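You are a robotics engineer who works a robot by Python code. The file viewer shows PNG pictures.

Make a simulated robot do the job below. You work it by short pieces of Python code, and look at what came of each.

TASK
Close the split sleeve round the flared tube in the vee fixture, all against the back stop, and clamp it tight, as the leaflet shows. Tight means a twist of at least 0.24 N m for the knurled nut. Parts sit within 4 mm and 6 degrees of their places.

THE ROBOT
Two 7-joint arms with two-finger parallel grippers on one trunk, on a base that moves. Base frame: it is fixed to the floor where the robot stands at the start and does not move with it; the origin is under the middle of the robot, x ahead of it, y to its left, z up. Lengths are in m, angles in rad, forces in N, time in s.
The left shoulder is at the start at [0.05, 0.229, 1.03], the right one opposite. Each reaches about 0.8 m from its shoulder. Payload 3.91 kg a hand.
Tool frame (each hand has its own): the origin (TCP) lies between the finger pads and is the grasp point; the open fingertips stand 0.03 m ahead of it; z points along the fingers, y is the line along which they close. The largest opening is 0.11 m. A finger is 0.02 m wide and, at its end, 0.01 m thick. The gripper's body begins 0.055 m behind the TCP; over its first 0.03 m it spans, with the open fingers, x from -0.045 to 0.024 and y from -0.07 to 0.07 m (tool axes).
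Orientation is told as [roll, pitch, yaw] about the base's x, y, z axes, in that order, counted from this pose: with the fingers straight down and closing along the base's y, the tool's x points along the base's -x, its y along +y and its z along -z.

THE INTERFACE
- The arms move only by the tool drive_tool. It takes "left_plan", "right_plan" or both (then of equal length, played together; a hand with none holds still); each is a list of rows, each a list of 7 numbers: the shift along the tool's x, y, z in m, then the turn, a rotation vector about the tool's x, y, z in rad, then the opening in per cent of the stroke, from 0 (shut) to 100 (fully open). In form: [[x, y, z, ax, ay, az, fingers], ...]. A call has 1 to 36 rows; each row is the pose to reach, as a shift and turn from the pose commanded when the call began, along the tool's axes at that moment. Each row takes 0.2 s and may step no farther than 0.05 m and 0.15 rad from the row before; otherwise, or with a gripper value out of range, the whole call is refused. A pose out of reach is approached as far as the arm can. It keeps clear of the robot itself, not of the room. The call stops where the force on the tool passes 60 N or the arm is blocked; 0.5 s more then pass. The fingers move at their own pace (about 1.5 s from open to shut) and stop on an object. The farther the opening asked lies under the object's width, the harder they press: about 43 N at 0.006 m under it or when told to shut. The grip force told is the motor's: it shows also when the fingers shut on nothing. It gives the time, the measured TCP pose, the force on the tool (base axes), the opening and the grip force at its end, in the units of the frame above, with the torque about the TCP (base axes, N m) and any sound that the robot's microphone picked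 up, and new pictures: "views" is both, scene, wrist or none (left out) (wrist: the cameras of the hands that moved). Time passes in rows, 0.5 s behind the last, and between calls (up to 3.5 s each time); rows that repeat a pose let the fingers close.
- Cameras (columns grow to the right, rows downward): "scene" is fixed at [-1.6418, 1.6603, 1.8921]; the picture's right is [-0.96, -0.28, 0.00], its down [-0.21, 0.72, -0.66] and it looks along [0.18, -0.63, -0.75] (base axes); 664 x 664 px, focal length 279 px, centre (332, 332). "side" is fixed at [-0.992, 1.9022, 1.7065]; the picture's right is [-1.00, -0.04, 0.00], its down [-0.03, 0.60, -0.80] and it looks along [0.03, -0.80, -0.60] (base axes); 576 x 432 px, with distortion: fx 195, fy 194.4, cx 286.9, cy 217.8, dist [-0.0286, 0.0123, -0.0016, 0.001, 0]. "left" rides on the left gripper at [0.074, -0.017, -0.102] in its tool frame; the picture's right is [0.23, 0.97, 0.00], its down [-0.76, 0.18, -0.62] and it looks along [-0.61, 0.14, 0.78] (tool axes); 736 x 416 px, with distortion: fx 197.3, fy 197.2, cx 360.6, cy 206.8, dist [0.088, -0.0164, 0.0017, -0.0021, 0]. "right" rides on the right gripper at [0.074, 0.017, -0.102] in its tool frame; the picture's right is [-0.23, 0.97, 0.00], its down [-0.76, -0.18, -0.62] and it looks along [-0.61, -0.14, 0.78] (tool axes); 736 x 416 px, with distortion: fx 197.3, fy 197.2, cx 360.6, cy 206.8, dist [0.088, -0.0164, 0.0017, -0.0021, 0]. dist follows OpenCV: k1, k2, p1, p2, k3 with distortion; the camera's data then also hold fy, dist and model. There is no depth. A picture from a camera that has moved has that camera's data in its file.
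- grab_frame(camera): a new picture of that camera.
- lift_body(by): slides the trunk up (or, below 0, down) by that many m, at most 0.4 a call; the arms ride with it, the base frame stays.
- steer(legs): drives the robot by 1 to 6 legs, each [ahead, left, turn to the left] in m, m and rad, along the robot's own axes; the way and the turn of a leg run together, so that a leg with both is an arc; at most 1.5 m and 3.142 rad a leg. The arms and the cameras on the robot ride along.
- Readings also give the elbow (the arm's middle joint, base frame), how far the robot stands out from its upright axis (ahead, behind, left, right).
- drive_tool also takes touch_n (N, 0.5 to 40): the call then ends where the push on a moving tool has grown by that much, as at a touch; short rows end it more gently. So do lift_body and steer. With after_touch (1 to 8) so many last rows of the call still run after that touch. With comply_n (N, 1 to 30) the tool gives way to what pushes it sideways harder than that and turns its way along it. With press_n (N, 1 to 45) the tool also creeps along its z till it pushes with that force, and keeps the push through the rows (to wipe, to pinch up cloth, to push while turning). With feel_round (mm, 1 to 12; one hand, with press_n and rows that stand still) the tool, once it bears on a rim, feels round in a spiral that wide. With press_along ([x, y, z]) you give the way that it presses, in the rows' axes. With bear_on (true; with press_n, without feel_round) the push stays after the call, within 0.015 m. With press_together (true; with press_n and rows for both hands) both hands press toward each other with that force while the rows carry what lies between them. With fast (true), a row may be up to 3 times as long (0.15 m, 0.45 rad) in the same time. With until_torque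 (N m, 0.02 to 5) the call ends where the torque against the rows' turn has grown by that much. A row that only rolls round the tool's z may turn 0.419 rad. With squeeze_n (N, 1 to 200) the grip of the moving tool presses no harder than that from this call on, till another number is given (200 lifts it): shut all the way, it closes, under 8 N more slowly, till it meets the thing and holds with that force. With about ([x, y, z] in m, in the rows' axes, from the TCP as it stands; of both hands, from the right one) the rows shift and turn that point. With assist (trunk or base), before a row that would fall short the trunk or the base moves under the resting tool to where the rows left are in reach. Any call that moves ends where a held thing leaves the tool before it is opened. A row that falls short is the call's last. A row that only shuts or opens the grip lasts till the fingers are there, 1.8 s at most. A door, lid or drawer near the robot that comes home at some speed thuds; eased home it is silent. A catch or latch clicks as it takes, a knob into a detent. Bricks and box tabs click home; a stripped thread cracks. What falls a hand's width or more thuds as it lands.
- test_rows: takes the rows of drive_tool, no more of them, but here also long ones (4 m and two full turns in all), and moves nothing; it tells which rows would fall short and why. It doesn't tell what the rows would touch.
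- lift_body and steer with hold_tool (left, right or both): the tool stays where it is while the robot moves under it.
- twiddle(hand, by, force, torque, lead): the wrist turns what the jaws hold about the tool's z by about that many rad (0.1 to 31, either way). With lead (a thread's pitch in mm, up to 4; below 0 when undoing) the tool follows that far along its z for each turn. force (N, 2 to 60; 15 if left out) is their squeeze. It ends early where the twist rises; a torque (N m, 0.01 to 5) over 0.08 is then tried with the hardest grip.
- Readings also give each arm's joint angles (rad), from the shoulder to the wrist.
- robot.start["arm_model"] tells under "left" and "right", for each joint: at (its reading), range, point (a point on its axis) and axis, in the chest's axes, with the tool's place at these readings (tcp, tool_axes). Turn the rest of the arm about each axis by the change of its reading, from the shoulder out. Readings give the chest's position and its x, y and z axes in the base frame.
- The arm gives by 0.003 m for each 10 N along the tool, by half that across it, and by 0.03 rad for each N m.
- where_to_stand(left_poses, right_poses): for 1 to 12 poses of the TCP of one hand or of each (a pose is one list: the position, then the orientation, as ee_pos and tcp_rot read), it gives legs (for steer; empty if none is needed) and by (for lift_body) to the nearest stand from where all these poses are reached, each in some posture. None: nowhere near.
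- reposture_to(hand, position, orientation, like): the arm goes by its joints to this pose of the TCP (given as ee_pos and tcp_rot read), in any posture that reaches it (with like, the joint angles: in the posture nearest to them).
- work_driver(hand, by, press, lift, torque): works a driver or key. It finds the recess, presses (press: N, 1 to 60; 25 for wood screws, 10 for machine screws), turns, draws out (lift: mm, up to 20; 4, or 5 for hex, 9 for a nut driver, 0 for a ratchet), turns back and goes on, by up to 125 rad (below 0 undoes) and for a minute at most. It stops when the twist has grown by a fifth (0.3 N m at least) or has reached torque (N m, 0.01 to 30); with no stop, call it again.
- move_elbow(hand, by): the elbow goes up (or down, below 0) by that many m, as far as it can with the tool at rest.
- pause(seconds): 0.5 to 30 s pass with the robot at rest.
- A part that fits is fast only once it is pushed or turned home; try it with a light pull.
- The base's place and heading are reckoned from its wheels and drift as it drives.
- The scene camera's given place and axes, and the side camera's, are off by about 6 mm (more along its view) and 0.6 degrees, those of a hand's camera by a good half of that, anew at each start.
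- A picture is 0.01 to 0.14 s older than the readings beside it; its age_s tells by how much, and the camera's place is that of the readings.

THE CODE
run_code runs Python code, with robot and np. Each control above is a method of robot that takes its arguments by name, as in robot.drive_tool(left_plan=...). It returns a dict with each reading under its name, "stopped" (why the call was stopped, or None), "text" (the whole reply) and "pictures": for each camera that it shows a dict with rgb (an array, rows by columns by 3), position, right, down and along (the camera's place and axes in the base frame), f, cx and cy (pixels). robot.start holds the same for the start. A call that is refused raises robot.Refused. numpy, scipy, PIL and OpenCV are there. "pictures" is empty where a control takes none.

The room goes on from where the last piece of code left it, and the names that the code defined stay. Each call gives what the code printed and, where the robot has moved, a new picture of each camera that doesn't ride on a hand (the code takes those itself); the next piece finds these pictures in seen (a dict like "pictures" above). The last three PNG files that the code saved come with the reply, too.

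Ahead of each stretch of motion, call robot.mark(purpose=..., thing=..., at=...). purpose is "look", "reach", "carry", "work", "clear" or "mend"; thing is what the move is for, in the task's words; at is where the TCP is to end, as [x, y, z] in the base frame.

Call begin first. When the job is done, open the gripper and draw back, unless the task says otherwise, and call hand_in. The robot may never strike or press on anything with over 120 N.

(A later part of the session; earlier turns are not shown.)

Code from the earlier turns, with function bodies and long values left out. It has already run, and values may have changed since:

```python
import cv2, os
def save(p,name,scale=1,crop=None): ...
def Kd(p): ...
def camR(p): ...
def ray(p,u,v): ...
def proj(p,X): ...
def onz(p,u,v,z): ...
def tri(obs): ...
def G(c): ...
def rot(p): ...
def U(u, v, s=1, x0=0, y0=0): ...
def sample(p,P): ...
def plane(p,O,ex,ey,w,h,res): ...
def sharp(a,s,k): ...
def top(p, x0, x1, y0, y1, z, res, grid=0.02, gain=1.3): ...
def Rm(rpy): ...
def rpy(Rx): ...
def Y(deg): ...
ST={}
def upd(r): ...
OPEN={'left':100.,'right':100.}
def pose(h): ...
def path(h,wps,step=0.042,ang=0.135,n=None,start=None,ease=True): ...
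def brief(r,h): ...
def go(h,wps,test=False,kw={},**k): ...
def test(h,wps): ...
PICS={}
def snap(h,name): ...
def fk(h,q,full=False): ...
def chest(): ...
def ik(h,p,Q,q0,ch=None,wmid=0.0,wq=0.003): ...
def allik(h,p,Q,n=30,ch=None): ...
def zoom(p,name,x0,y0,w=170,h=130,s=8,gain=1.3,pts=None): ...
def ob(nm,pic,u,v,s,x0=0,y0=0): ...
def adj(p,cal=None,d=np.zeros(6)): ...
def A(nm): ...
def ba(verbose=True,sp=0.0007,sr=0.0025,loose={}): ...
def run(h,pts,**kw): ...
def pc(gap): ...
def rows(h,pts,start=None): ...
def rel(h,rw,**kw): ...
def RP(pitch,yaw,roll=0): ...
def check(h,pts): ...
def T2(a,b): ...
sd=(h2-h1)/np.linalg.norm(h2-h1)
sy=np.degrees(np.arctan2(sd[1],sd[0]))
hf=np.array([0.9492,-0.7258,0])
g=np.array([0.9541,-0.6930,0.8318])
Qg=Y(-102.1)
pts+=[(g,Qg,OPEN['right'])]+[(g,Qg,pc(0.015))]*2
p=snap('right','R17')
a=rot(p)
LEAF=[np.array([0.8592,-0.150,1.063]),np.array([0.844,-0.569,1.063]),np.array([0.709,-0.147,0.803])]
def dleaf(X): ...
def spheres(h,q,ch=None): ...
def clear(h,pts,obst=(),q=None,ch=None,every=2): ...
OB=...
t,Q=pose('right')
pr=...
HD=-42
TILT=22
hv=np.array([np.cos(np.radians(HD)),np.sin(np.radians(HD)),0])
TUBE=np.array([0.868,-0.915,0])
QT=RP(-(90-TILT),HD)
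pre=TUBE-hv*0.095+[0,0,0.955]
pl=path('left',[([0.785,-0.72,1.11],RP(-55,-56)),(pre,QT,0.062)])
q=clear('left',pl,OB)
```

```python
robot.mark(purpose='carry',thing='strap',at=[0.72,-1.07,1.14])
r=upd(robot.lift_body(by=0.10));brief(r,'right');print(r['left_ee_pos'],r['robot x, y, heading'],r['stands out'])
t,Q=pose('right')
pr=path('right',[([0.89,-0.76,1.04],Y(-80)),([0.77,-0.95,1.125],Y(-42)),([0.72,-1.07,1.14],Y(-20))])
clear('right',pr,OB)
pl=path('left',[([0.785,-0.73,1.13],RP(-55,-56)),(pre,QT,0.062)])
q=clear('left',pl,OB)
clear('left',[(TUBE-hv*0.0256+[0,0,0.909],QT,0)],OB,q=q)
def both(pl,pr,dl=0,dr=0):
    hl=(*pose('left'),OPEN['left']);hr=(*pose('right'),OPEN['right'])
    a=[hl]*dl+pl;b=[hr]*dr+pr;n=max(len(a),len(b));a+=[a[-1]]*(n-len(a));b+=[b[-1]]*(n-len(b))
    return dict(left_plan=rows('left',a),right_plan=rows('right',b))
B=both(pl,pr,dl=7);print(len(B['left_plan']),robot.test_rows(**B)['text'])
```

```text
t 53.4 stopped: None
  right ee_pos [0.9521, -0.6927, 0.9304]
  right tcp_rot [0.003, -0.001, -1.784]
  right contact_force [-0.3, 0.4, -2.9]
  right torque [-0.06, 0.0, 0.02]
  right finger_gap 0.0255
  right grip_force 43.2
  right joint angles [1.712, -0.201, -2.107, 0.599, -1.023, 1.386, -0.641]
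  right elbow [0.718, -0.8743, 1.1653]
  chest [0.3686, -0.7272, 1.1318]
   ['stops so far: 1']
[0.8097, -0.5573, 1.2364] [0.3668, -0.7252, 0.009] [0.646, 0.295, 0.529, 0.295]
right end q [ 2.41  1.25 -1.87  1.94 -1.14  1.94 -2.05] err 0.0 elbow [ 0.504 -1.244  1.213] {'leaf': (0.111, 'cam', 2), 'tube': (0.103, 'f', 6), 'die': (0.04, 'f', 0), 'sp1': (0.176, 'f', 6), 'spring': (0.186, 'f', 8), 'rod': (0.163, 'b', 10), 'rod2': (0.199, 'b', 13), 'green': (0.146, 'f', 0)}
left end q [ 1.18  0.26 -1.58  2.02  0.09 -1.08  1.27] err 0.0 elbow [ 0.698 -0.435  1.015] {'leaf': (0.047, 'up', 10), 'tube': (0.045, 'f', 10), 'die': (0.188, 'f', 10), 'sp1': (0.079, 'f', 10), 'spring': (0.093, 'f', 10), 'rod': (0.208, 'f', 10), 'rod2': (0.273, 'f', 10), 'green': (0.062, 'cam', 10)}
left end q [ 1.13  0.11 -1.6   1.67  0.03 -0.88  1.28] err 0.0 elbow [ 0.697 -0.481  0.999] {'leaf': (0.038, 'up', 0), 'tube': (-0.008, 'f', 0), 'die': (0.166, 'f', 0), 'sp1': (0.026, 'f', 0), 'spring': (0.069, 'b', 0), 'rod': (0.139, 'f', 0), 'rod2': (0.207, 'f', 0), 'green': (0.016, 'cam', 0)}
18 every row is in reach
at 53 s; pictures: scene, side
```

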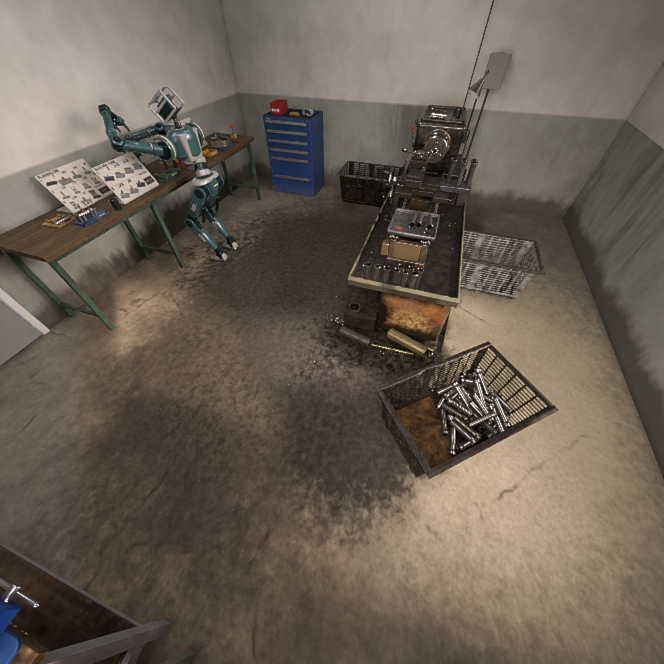

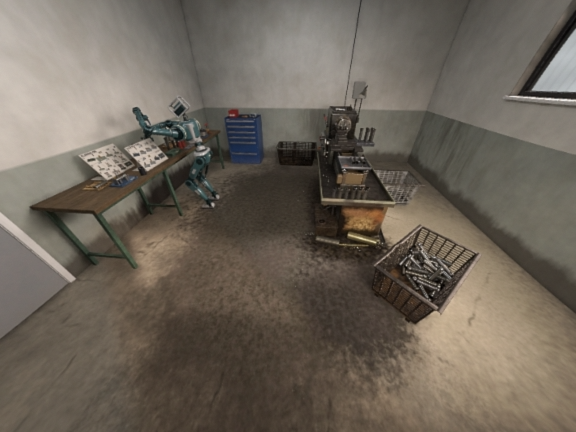

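```python
robot.mark(purpose='reach',thing='flared tube',at=(TUBE-hv*0.0256+[0,0,0.909]).tolist())
r=upd(robot.drive_tool(**B,views='none'));OPEN['left']=B['left_plan'][-1][6];brief(r,'left');brief(r,'right')
p=snap('left','L18');a=rot(p);save(np.clip(255*(a/255.)**(1/1.4),0,255),'l.png',2)
p=snap('right','R18');a=rot(p);save(np.clip(255*(a/255.)**(1/1.4),0,255),'r.png',2)
```

```text
t 57.5 stopped: None
  left ee_pos [0.7989, -0.8515, 0.9577]
  left tcp_rot [0.002, -1.188, -0.736]
  left contact_force [-0.3, 0.0, 0.2]
  left torque [-0.03, -0.02, -0.02]
  left finger_gap 0.0625
  left grip_force 0.1
  left joint angles [1.295, 0.251, -1.686, 2.011, 0.093, -1.063, 1.405]
  left elbow [0.7079, -0.4365, 1.0517]
  chest [0.368, -0.7266, 1.1352]
   ["left joints allow a turn about the tool's z of: [2.793, -2.793]", "right joints allow a turn about the tool's z of: [5.061, -0.873]", 'stops so far: 1']
t 57.5 stopped: None
  right ee_pos [0.7221, -1.0703, 1.1419]
  right tcp_rot [0.002, -0.004, -0.35]
  right contact_force [0.4, -0.7, -3.1]
  right torque [-0.01, 0.0, 0.02]
  right finger_gap 0.0255
  right grip_force 42.5
  right joint angles [2.424, 1.253, -1.894, 1.946, -1.141, 1.925, -2.054]
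  right elbow [0.5053, -1.2446, 1.2174]
  chest [0.368, -0.7266, 1.1352]
   ["left joints allow a turn about the tool's z of: [2.793, -2.793]", "right joints allow a turn about the tool's z of: [5.061, -0.873]", 'stops so far: 1']
at 57 s; pictures: scene, side, l.png, r.png
```

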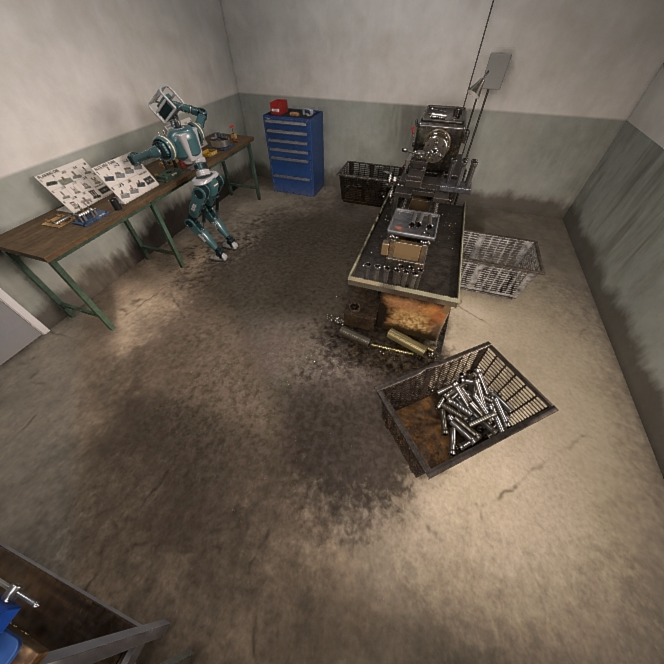

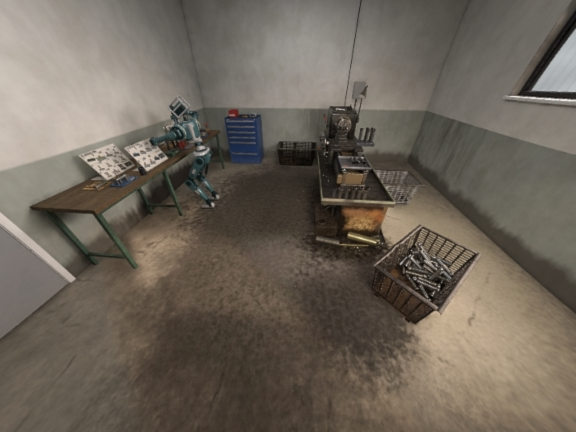

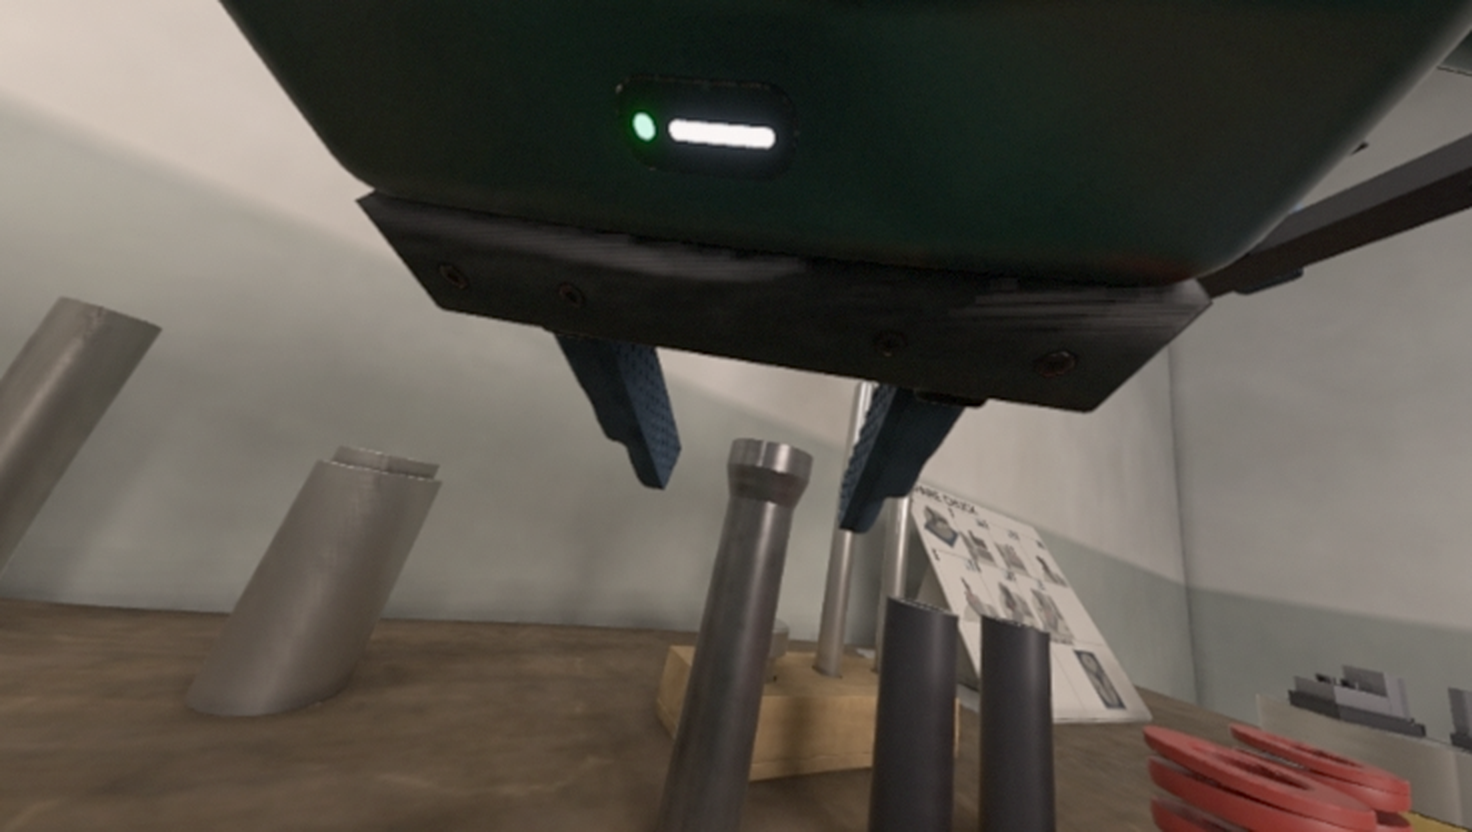

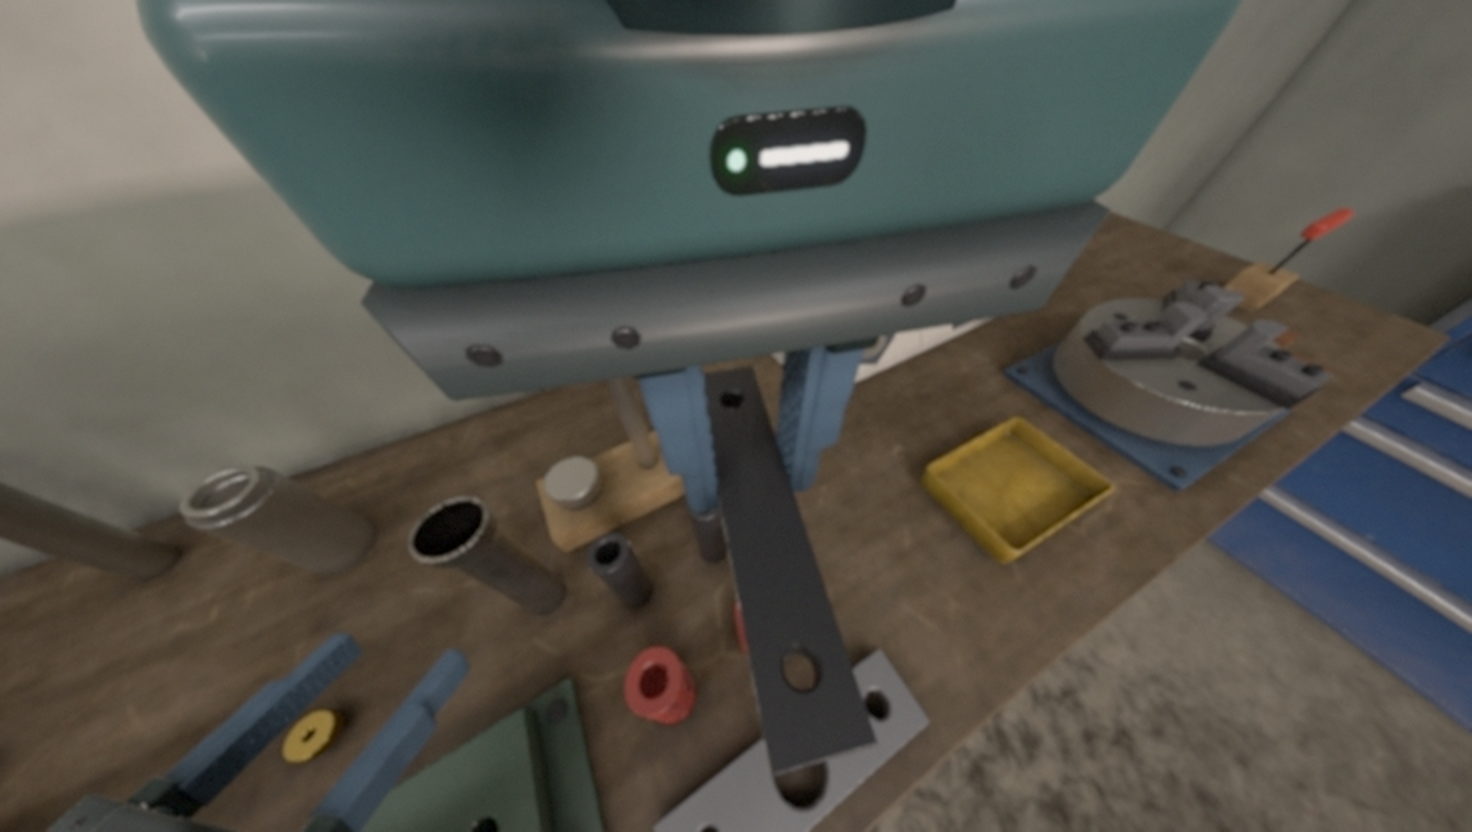

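```python
def vview(p,c,res=0.0002,w=0.04,z0=0.79,z1=0.99):
    d=np.array([c[0],c[1],0])-np.array([*p['position'][:2],0]);D=np.linalg.norm(d);d/=D;rt=np.array([d[1],-d[0],0])
    a=plane(p,np.array([c[0],c[1],z1])-rt*w,rt,[0,0,-1],2*w,z1-z0,res)
    a=np.clip(255*(a/255.)**(1/1.7),0,255).astype(np.uint8).copy()
    for k in range(-3,4):
        u=int(round((w+k*0.01)/res))
        for z in np.arange(0.80,z1,0.01): cv2.circle(a,(u,int(round((z1-z)/res))),1,(255,0,0) if k==0 else (0,255,0),-1)
    return a[:,:400],rt,D
ims=[]
for k in ['L18','L12','R18','R12']:
    a,rt,D=vview(A(k),TUBE);ims.append(a);print(k,rt,D)
save(np.hstack(ims),'a.png')
zoom(A('R18'),'b.png',140,230,170,170,7,gain=1.6)
```

```text
L18 [-0.6156 -0.788   0.    ] 0.2165727765263139
L12 [-0.9734 -0.2292  0.    ] 0.4773990238020893
R18 [ 0.4735 -0.8808  0.    ] 0.24034835135694185
R12 [-0.5919 -0.806   0.    ] 0.20495055501266646
at 57 s; pictures: a.png, b.png
```

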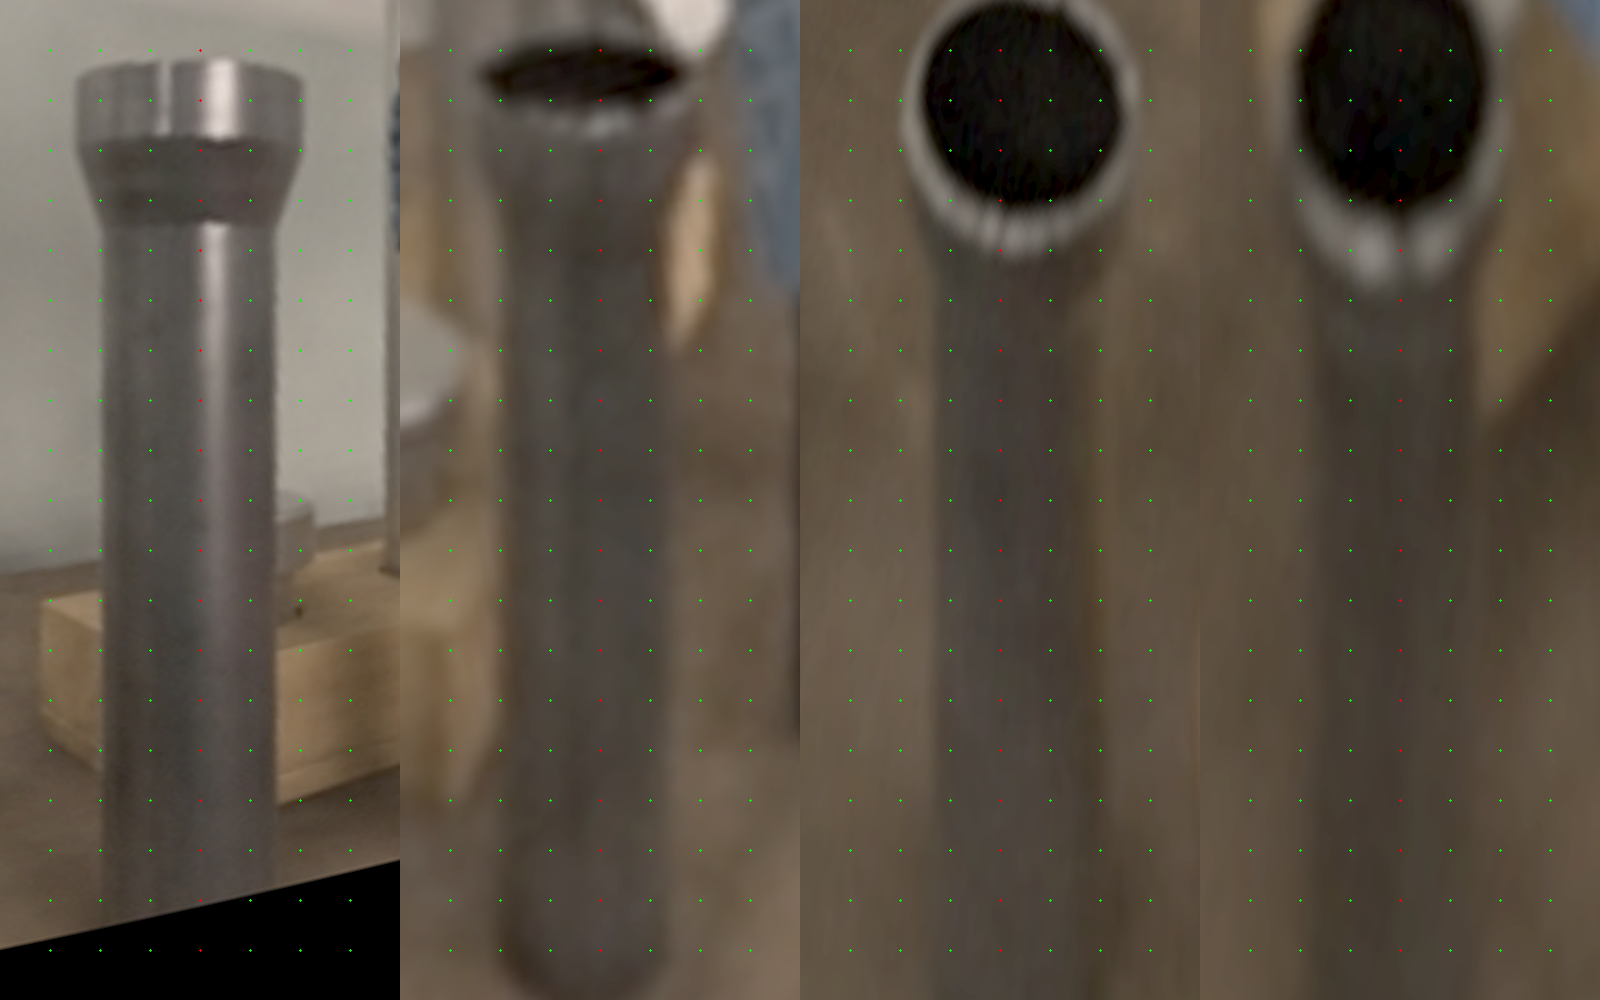

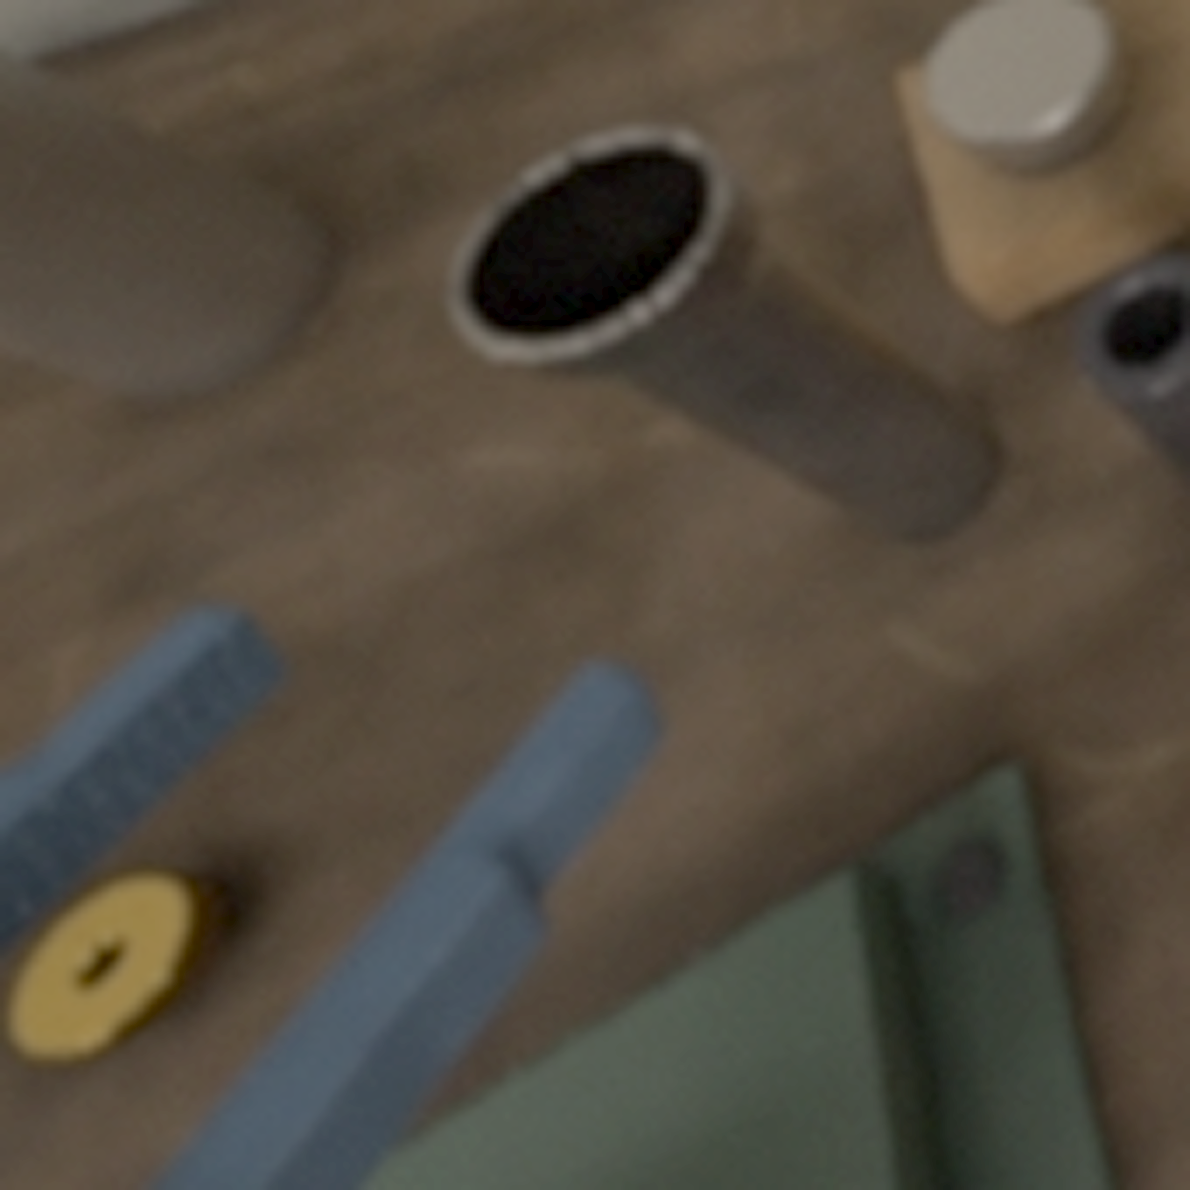

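```python
TUBE=np.array([0.872,-0.9153,0]);g=TUBE-hv*0.0256+[0,0,0.909]
robot.mark(purpose='reach',thing='flared tube',at=g.tolist())
pts=path('left',[(g-hv*0.025+[0,0,0.011],QT,0.056),(g,QT,0.052)],step=0.022)
if check('left',pts): run('left',pts)
p=snap('left','L19');p=snap('right','R19')
t,Q=pose('left')
FP=[t+Q@np.array([sx*0.01,sy_*ST['left_finger_gap']/2,0.03]) for sx in(1,-1) for sy_ in (1,-1)]
zoom(A('L19'),'a.png',280,170,220,240,5,gain=1.6,pts=FP)
zoom(A('R19'),'b.png',170,230,150,150,8,gain=1.6,pts=FP)
ims=[]
for k in ['L19','R19']:
    a,rt,D=vview(A(k),TUBE);ims.append(a);print(k,rt,D)
save(np.hstack(ims),'c.png')
```

```text
6 rows: every row is in reach
t 59.3 stopped: None
  left ee_pos [0.8525, -0.898, 0.9084]
  left tcp_rot [0.004, -1.185, -0.733]
  left contact_force [0.9, 0.3, -0.7]
  left torque [0.0, 0.01, -0.02]
  left finger_gap 0.0522
  left grip_force 0.0
  left joint angles [1.227, 0.103, -1.702, 1.651, 0.038, -0.86, 1.407]
  left elbow [0.7098, -0.4833, 1.0271]
  chest [0.3691, -0.727, 1.1324]
   ["left joints allow a turn about the tool's z of: [5.76, -2.443]", 'stops so far: 1']
L19 [-0.5866 -0.8099  0.    ] 0.14837306043527107
R19 [ 0.4662 -0.8847  0.    ] 0.24369718915079835
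at 59 s; pictures: scene, side, a.png, b.png, c.png
```

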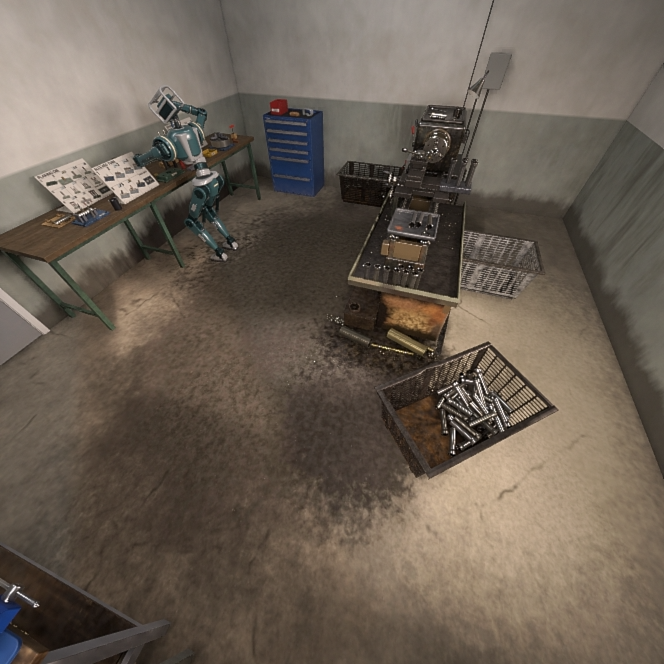

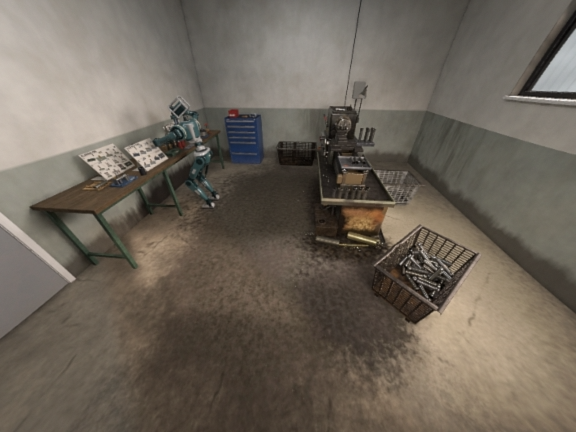

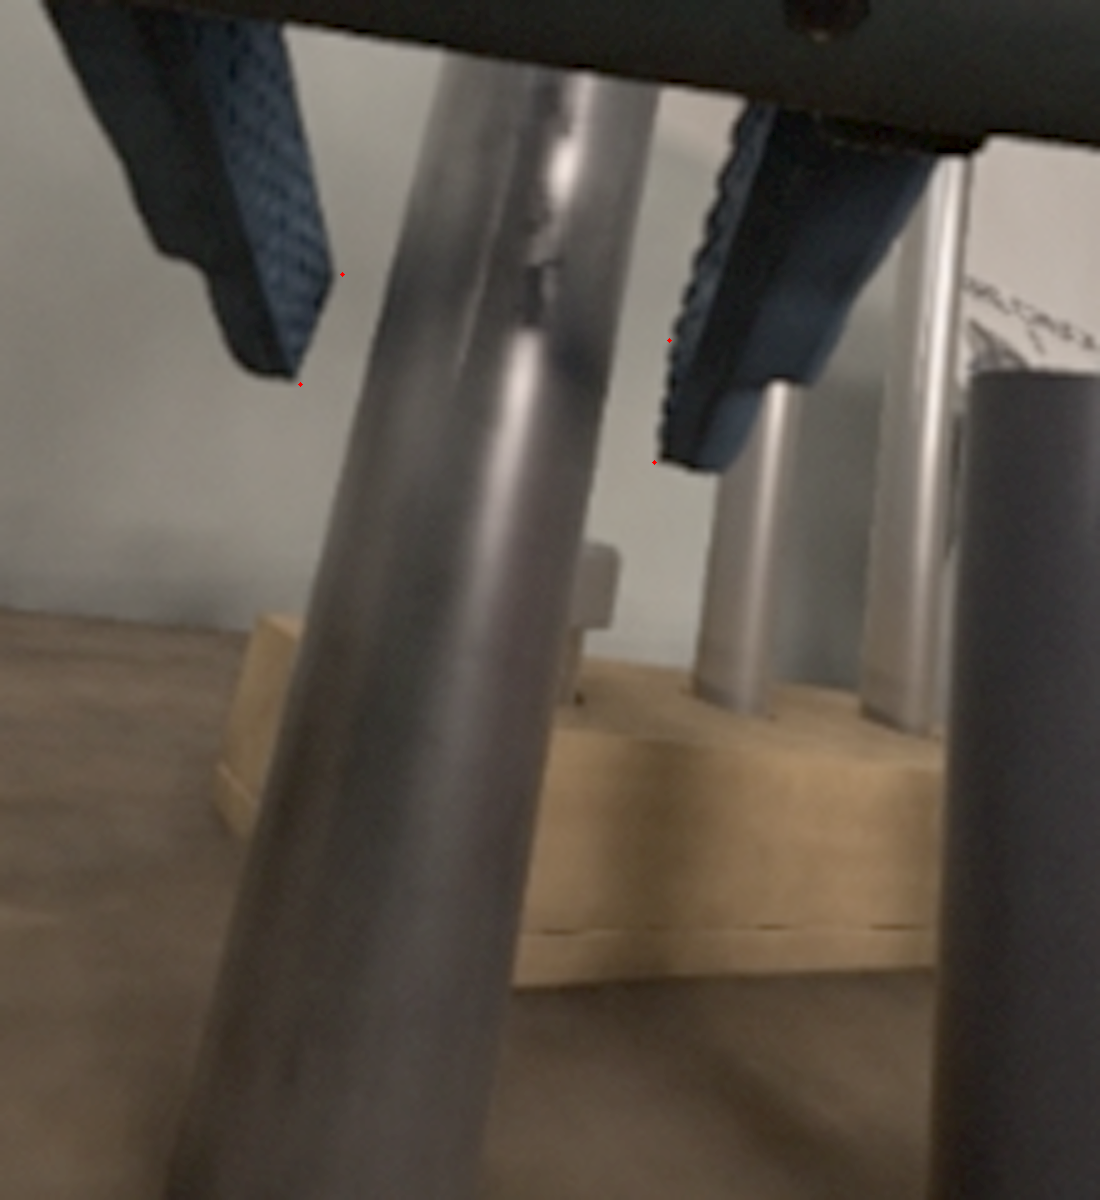

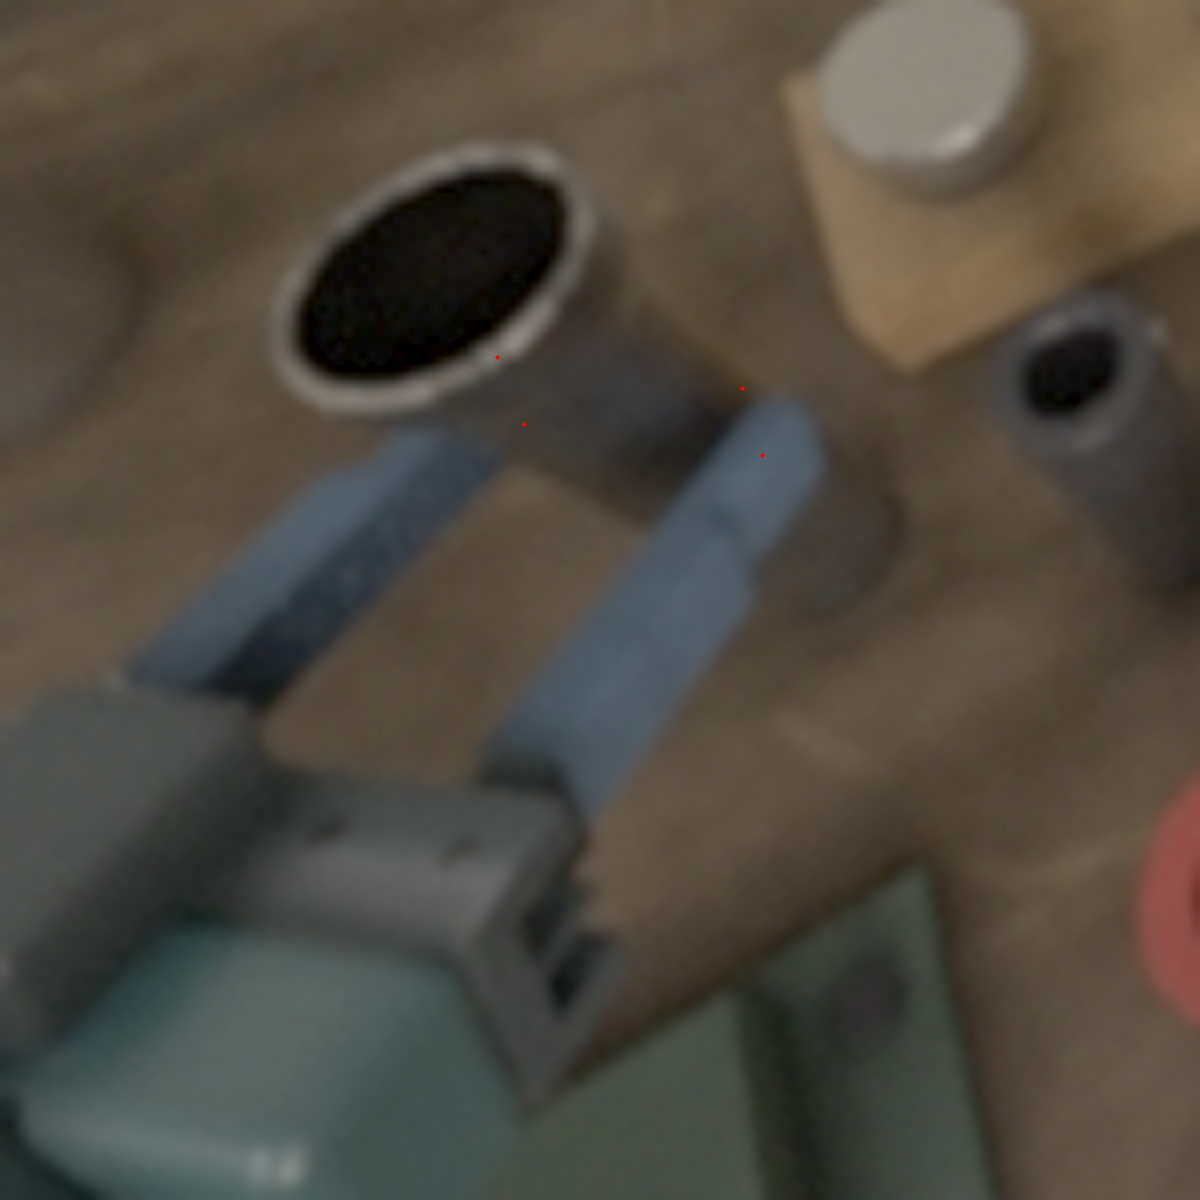

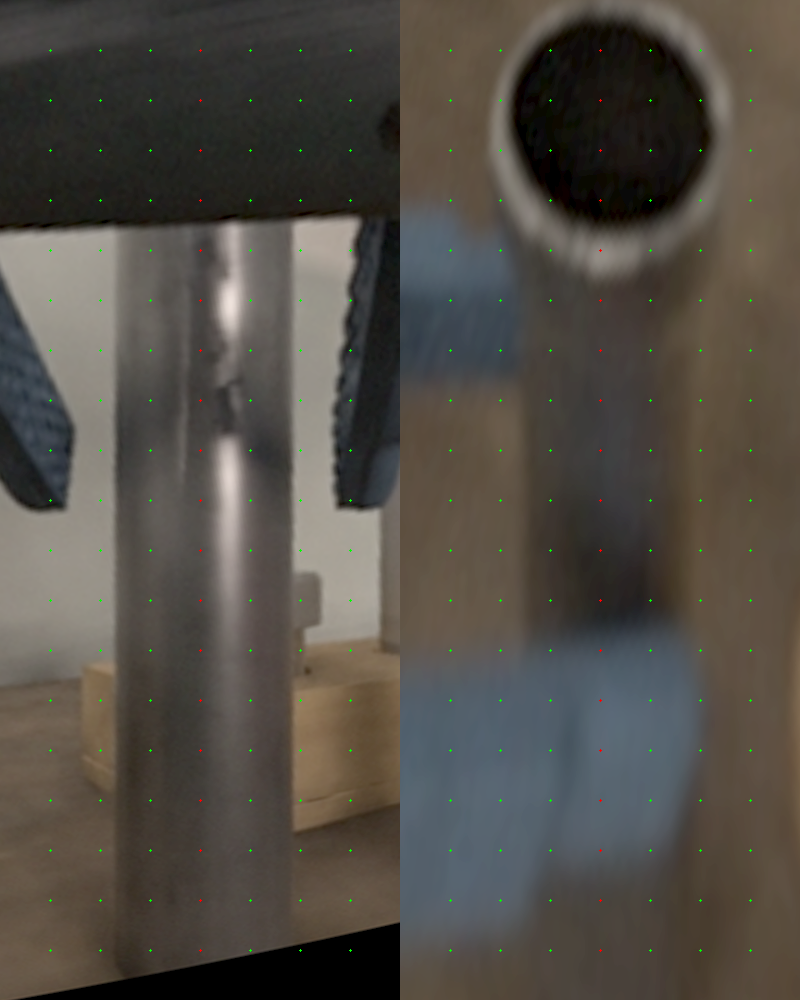

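```python
t,Q=pose('left');rt=np.array([hv[1],-hv[0],0])
g=t+hv*0.002+rt*0.0005
pts=[(g,Q,pc(0.048)),(g,Q,pc(0.02)),(g,Q,pc(0.02))]
run('left',pts)
p=snap('left','L20');p=snap('right','R20')
zoom(A('L20'),'a.png',280,170,220,240,5,gain=1.6)
zoom(A('R20'),'b.png',170,230,150,150,8,gain=1.6)
```

```text
t 60.1 stopped: None
  left ee_pos [0.8528, -0.8995, 0.9086]
  left tcp_rot [0.004, -1.185, -0.733]
  left contact_force [0.5, -0.3, 0.7]
  left torque [-0.03, -0.03, -0.02]
  left finger_gap 0.0351
  left grip_force 43.3
  left joint angles [1.225, 0.096, -1.702, 1.642, 0.038, -0.86, 1.407]
  left elbow [0.7081, -0.4854, 1.0247]
  chest [0.3691, -0.727, 1.1324]
   ["left joints allow a turn about the tool's z of: [5.585, -2.443]", 'stops so far: 1']
at 60 s; pictures: scene, side, a.png, b.png
```

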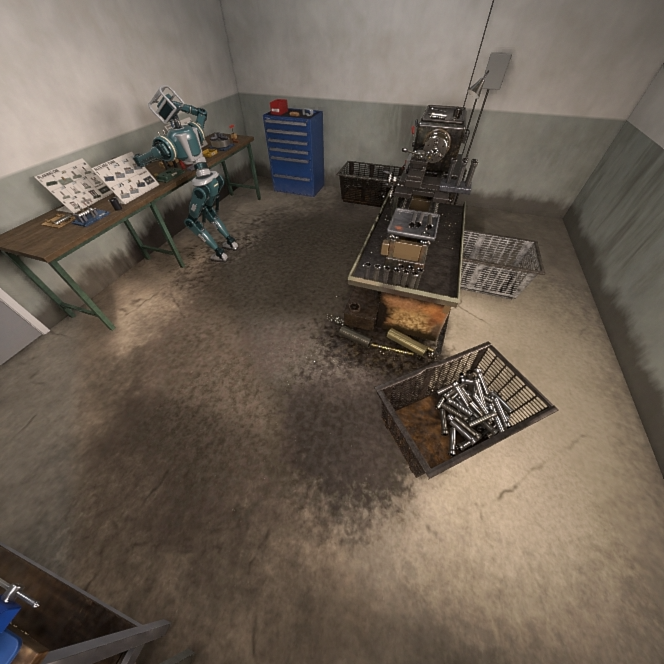

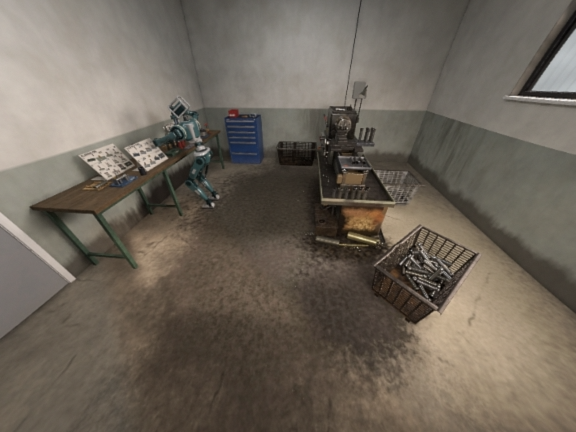

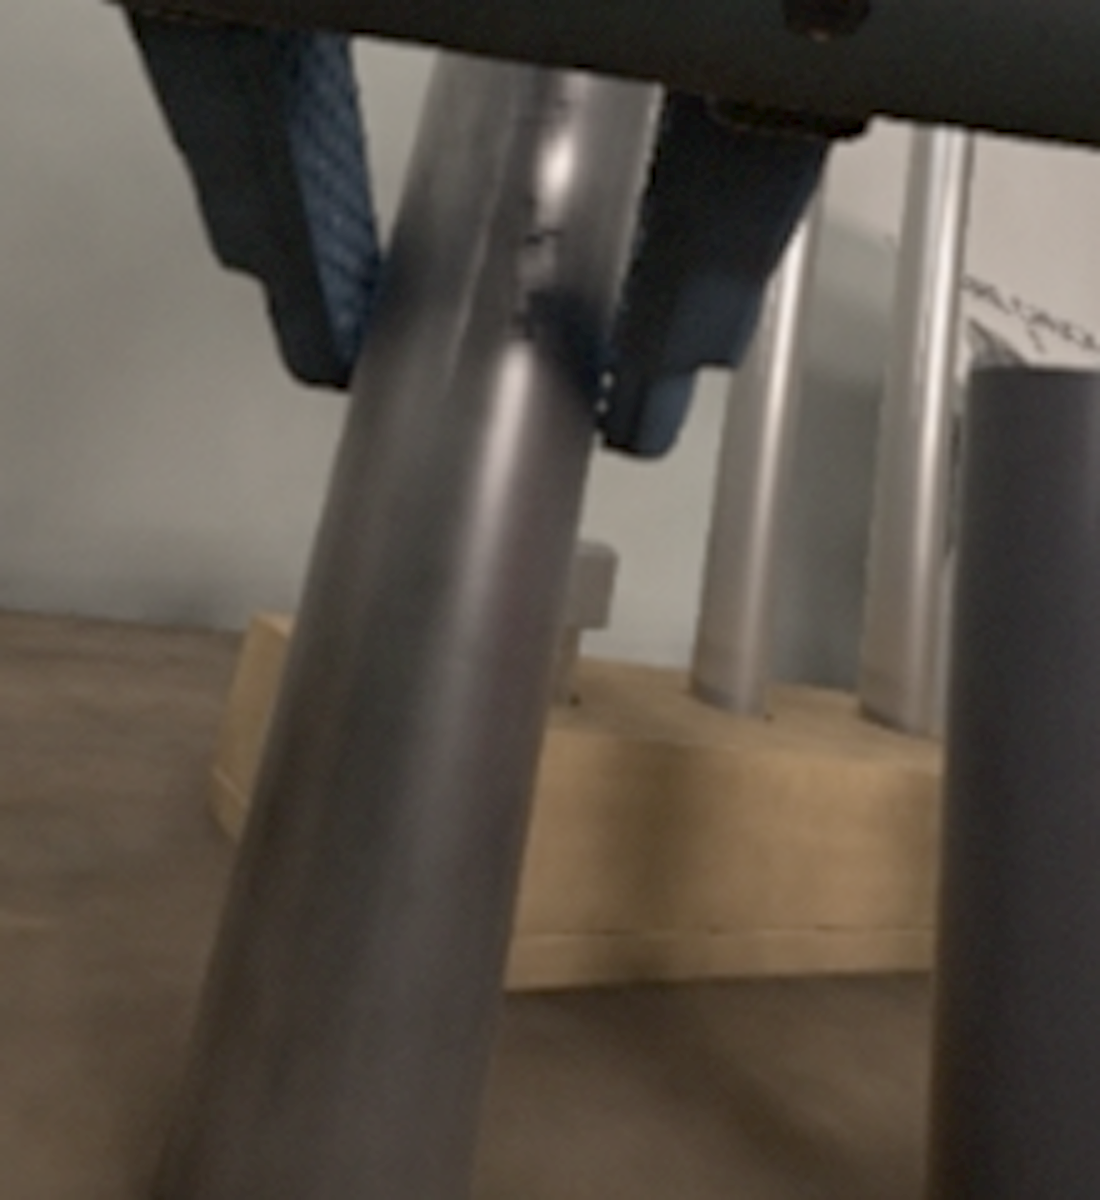

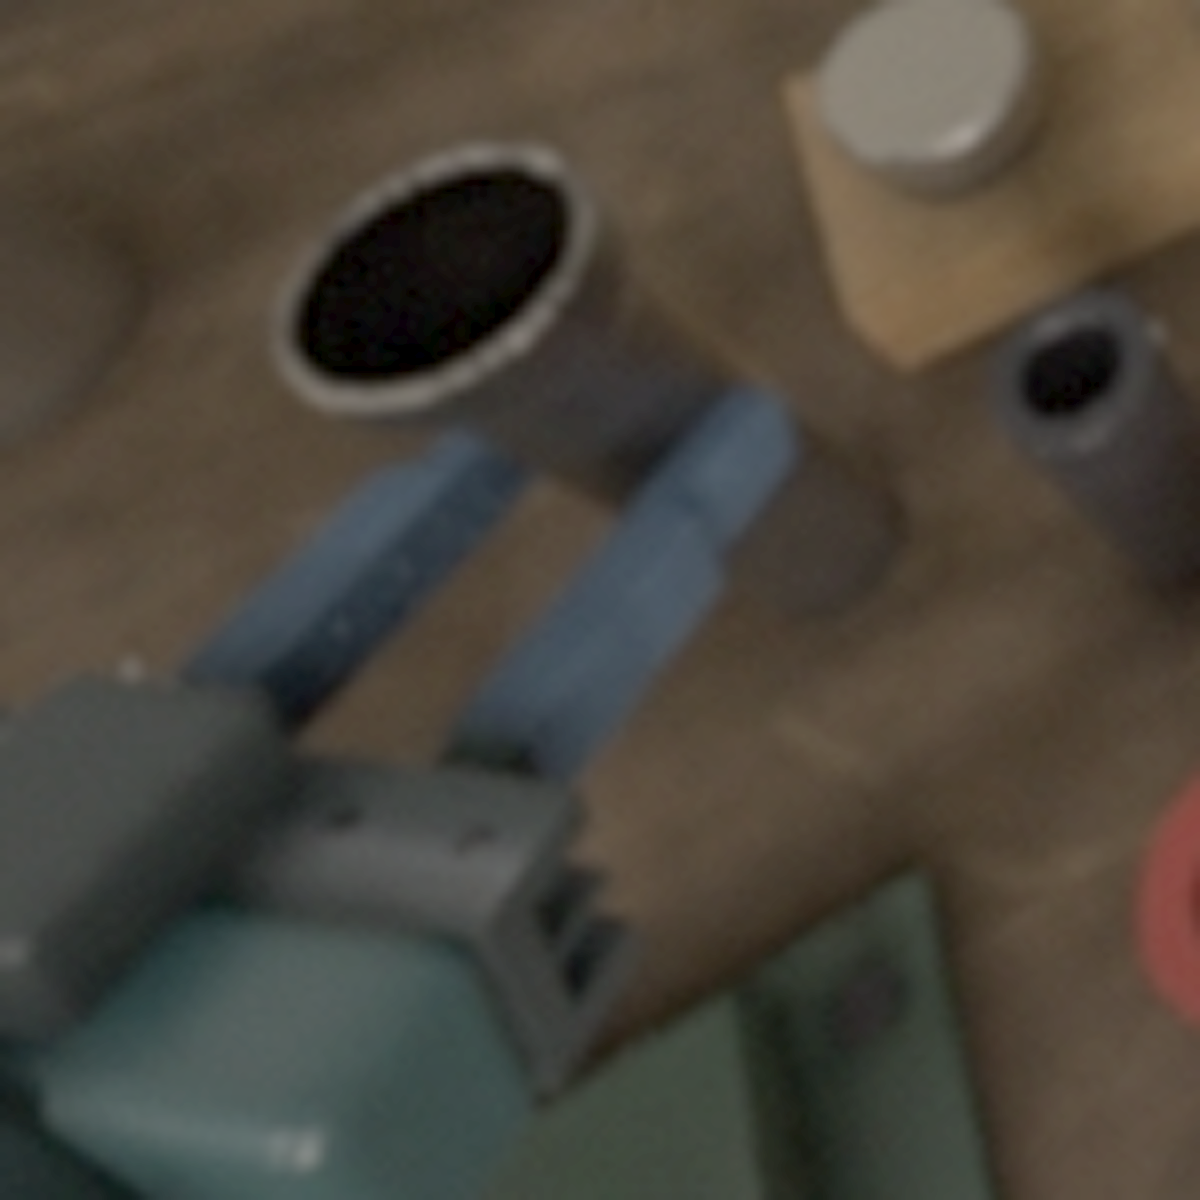

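```python
t,Q=pose('left')
TB=Q.T@(TUBE+hv*0.001+[0,0,0.800]-t);TA=Q.T@np.array([0,0,1.]);print(TB,TA)
qR=np.array([1.7,0.1,-1.8,1.2,-1.3,1.5,-1.3])
for bx,by in [(0.42,-0.12),(0.43,-0.08),(0.44,-0.04),(0.445,0.0),(0.445,0.04)]:
    ch=(np.array([bx,by,1.13]),np.eye(3));o=[]
    for P_,Q_ in [([0.798,0.132,0.95],Y(-3)),([0.735,0.136,0.92],Y(20)),([0.865,-0.738,0.832],Y(-45))]:
        q,e,el=ik('right',P_,Q_,qR,ch=ch,wmid=0.002);o.append((round(e,3),round(q[1],2),round(q[3],2)))
    for P_,Q_ in [([0.94,0.22,0.84],Y(88)),([0.78,0.105,0.89],RP(22,-93)),([0.945,0.06,0.832],Y(0))]:
        q,e,el=ik('left',P_,Q_,np.array([1.7,0.6,-1.6,1.6,1.7,-1.5,0.8]),ch=ch,wmid=0.002);o.append((round(e,3),round(q[1],2),round(q[3],2)))
    print(bx,by,[tuple(map(float,x)) for x in o])
pts=path('left',[(t+[-0.004,0.004,0.06],Q),([0.80,-0.82,1.06],RP(-48,-52)),([0.745,-0.67,1.115],RP(-2,-79)),([0.73,-0.56,1.125],RP(22,-93))],step=0.036,ang=0.12)
clear('left',pts,OB[1:]);check('left',pts)
print(min(dleaf(pp+QQ@(TB+TA*s))-0.02 for pp,QQ,o in pts for s in (0,0.09,0.175)))
```

```text
[0.0909 0.0008 0.0648] [-0.9265  0.0015 -0.3763]
0.42 -0.12 [(0.038, -0.4, 1.09), (0.038, -0.4, 1.27), (0.0, 1.2, 0.92), (0.0, 0.91, 1.39), (0.0, 0.77, 2.16), (0.0, 0.59, 1.42)]
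0.43 -0.08 [(0.003, -0.4, 1.1), (0.005, -0.4, 1.31), (0.0, 1.16, 0.7), (0.0, 0.87, 1.49), (0.0, 0.63, 2.15), (0.0, 0.51, 1.44)]
0.44 -0.04 [(0.0, -0.27, 1.32), (0.0, -0.3, 1.5), (0.007, 1.1, 0.47), (0.0, 0.83, 1.56), (0.0, 0.5, 2.13), (0.0, 0.43, 1.44)]
0.445 0.0 [(0.0, -0.14, 1.51), (0.0, -0.18, 1.68), (0.033, 1.14, 0.48), (0.0, 0.75, 1.59), (0.0, 0.36, 2.06), (0.0, 0.33, 1.4)]
0.445 0.04 [(0.0, -0.01, 1.66), (0.0, -0.06, 1.83), (0.062, 1.17, 0.47), (0.0, 0.66, 1.57), (0.0, 0.23, 1.96), (0.0, 0.21, 1.31)]
left end q [ 2.12  0.58 -1.62  1.95  1.98 -2.01 -0.29] err 0.0 elbow [ 0.648 -0.342  1.271] {'leaf': (0.044, 'up', 0), 'die': (0.164, 'f', 0), 'sp1': (0.027, 'f', 0), 'spring': (0.079, 'b', 0), 'rod': (0.136, 'f', 0), 'rod2': (0.204, 'f', 0), 'green': (0.037, 'cam', 0)}
18 rows: every row is in reach
0.07237758092376578
at 60 s; pictures: scene, side
```

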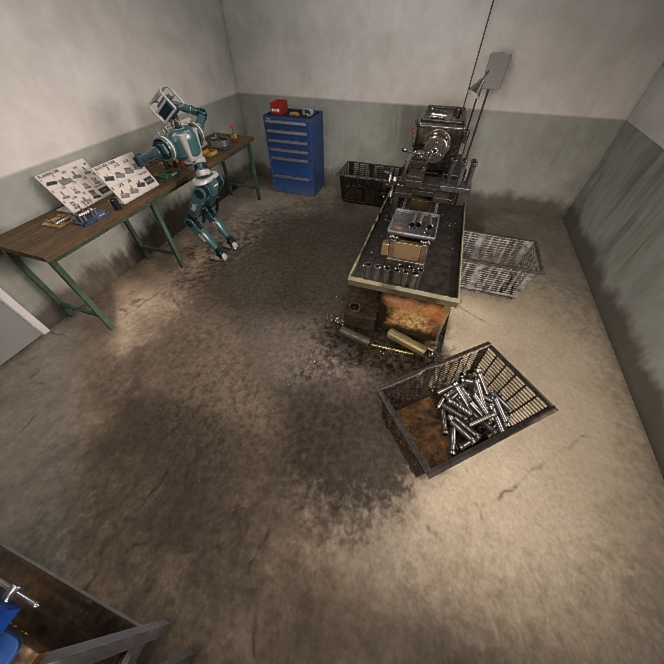

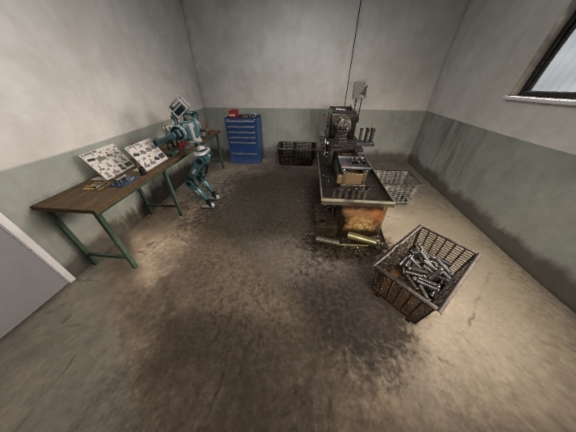

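```python
robot.mark(purpose='carry',thing='flared tube',at=[0.73,-0.56,1.125])
pts=path('left',[(t+[-0.004,0.004,0.06],Q),([0.80,-0.82,1.055],RP(-48,-52)),([0.75,-0.67,1.10],RP(-2,-79)),([0.735,-0.57,1.105],RP(22,-93))],step=0.036,ang=0.12)
if check('left',pts): run('left',pts)
p=snap('left','L21');p=snap('right','R21')
t,Q=pose('left');ph=np.linspace(0,2*np.pi,24,endpoint=False)
def ring(c,a,r_):
    a=a/np.linalg.norm(a);u=np.cross(a,[0.3,0.5,0.8]);u/=np.linalg.norm(u);v=np.cross(a,u);return c+r_*(np.cos(ph)[:,None]*u+np.sin(ph)[:,None]*v)
def tubepts(t,Q): return np.vstack([ring(t+Q@(TB+TA*s),Q@TA,r_) for s,r_ in [(0,0.0175),(0.07,0.0175),(0.175,0.0228)]])
zoom(A('L21'),'a.png',260,170,240,246,5,gain=1.5,pts=tubepts(t,Q))
a=rot(PICS['R21']);save(a,'r.png',2)
```

```text
18 rows: every row is in reach
t 64.1 stopped: None
  left ee_pos [0.7365, -0.5694, 1.1052]
  left tcp_rot [0.0, 0.38, -1.623]
  left contact_force [0.0, -0.6, -3.0]
  left torque [-0.09, 0.02, 0.0]
  left finger_gap 0.0351
  left grip_force 42.8
  left joint angles [2.232, 0.532, -1.826, 1.946, 2.011, -1.833, -0.332]
  left elbow [0.638, -0.3535, 1.2996]
  chest [0.3696, -0.7271, 1.1333]
   ["left joints allow a turn about the tool's z of: [2.618, -3.665]", 'stops so far: 1']
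at 64 s; pictures: scene, side, a.png, r.png
```

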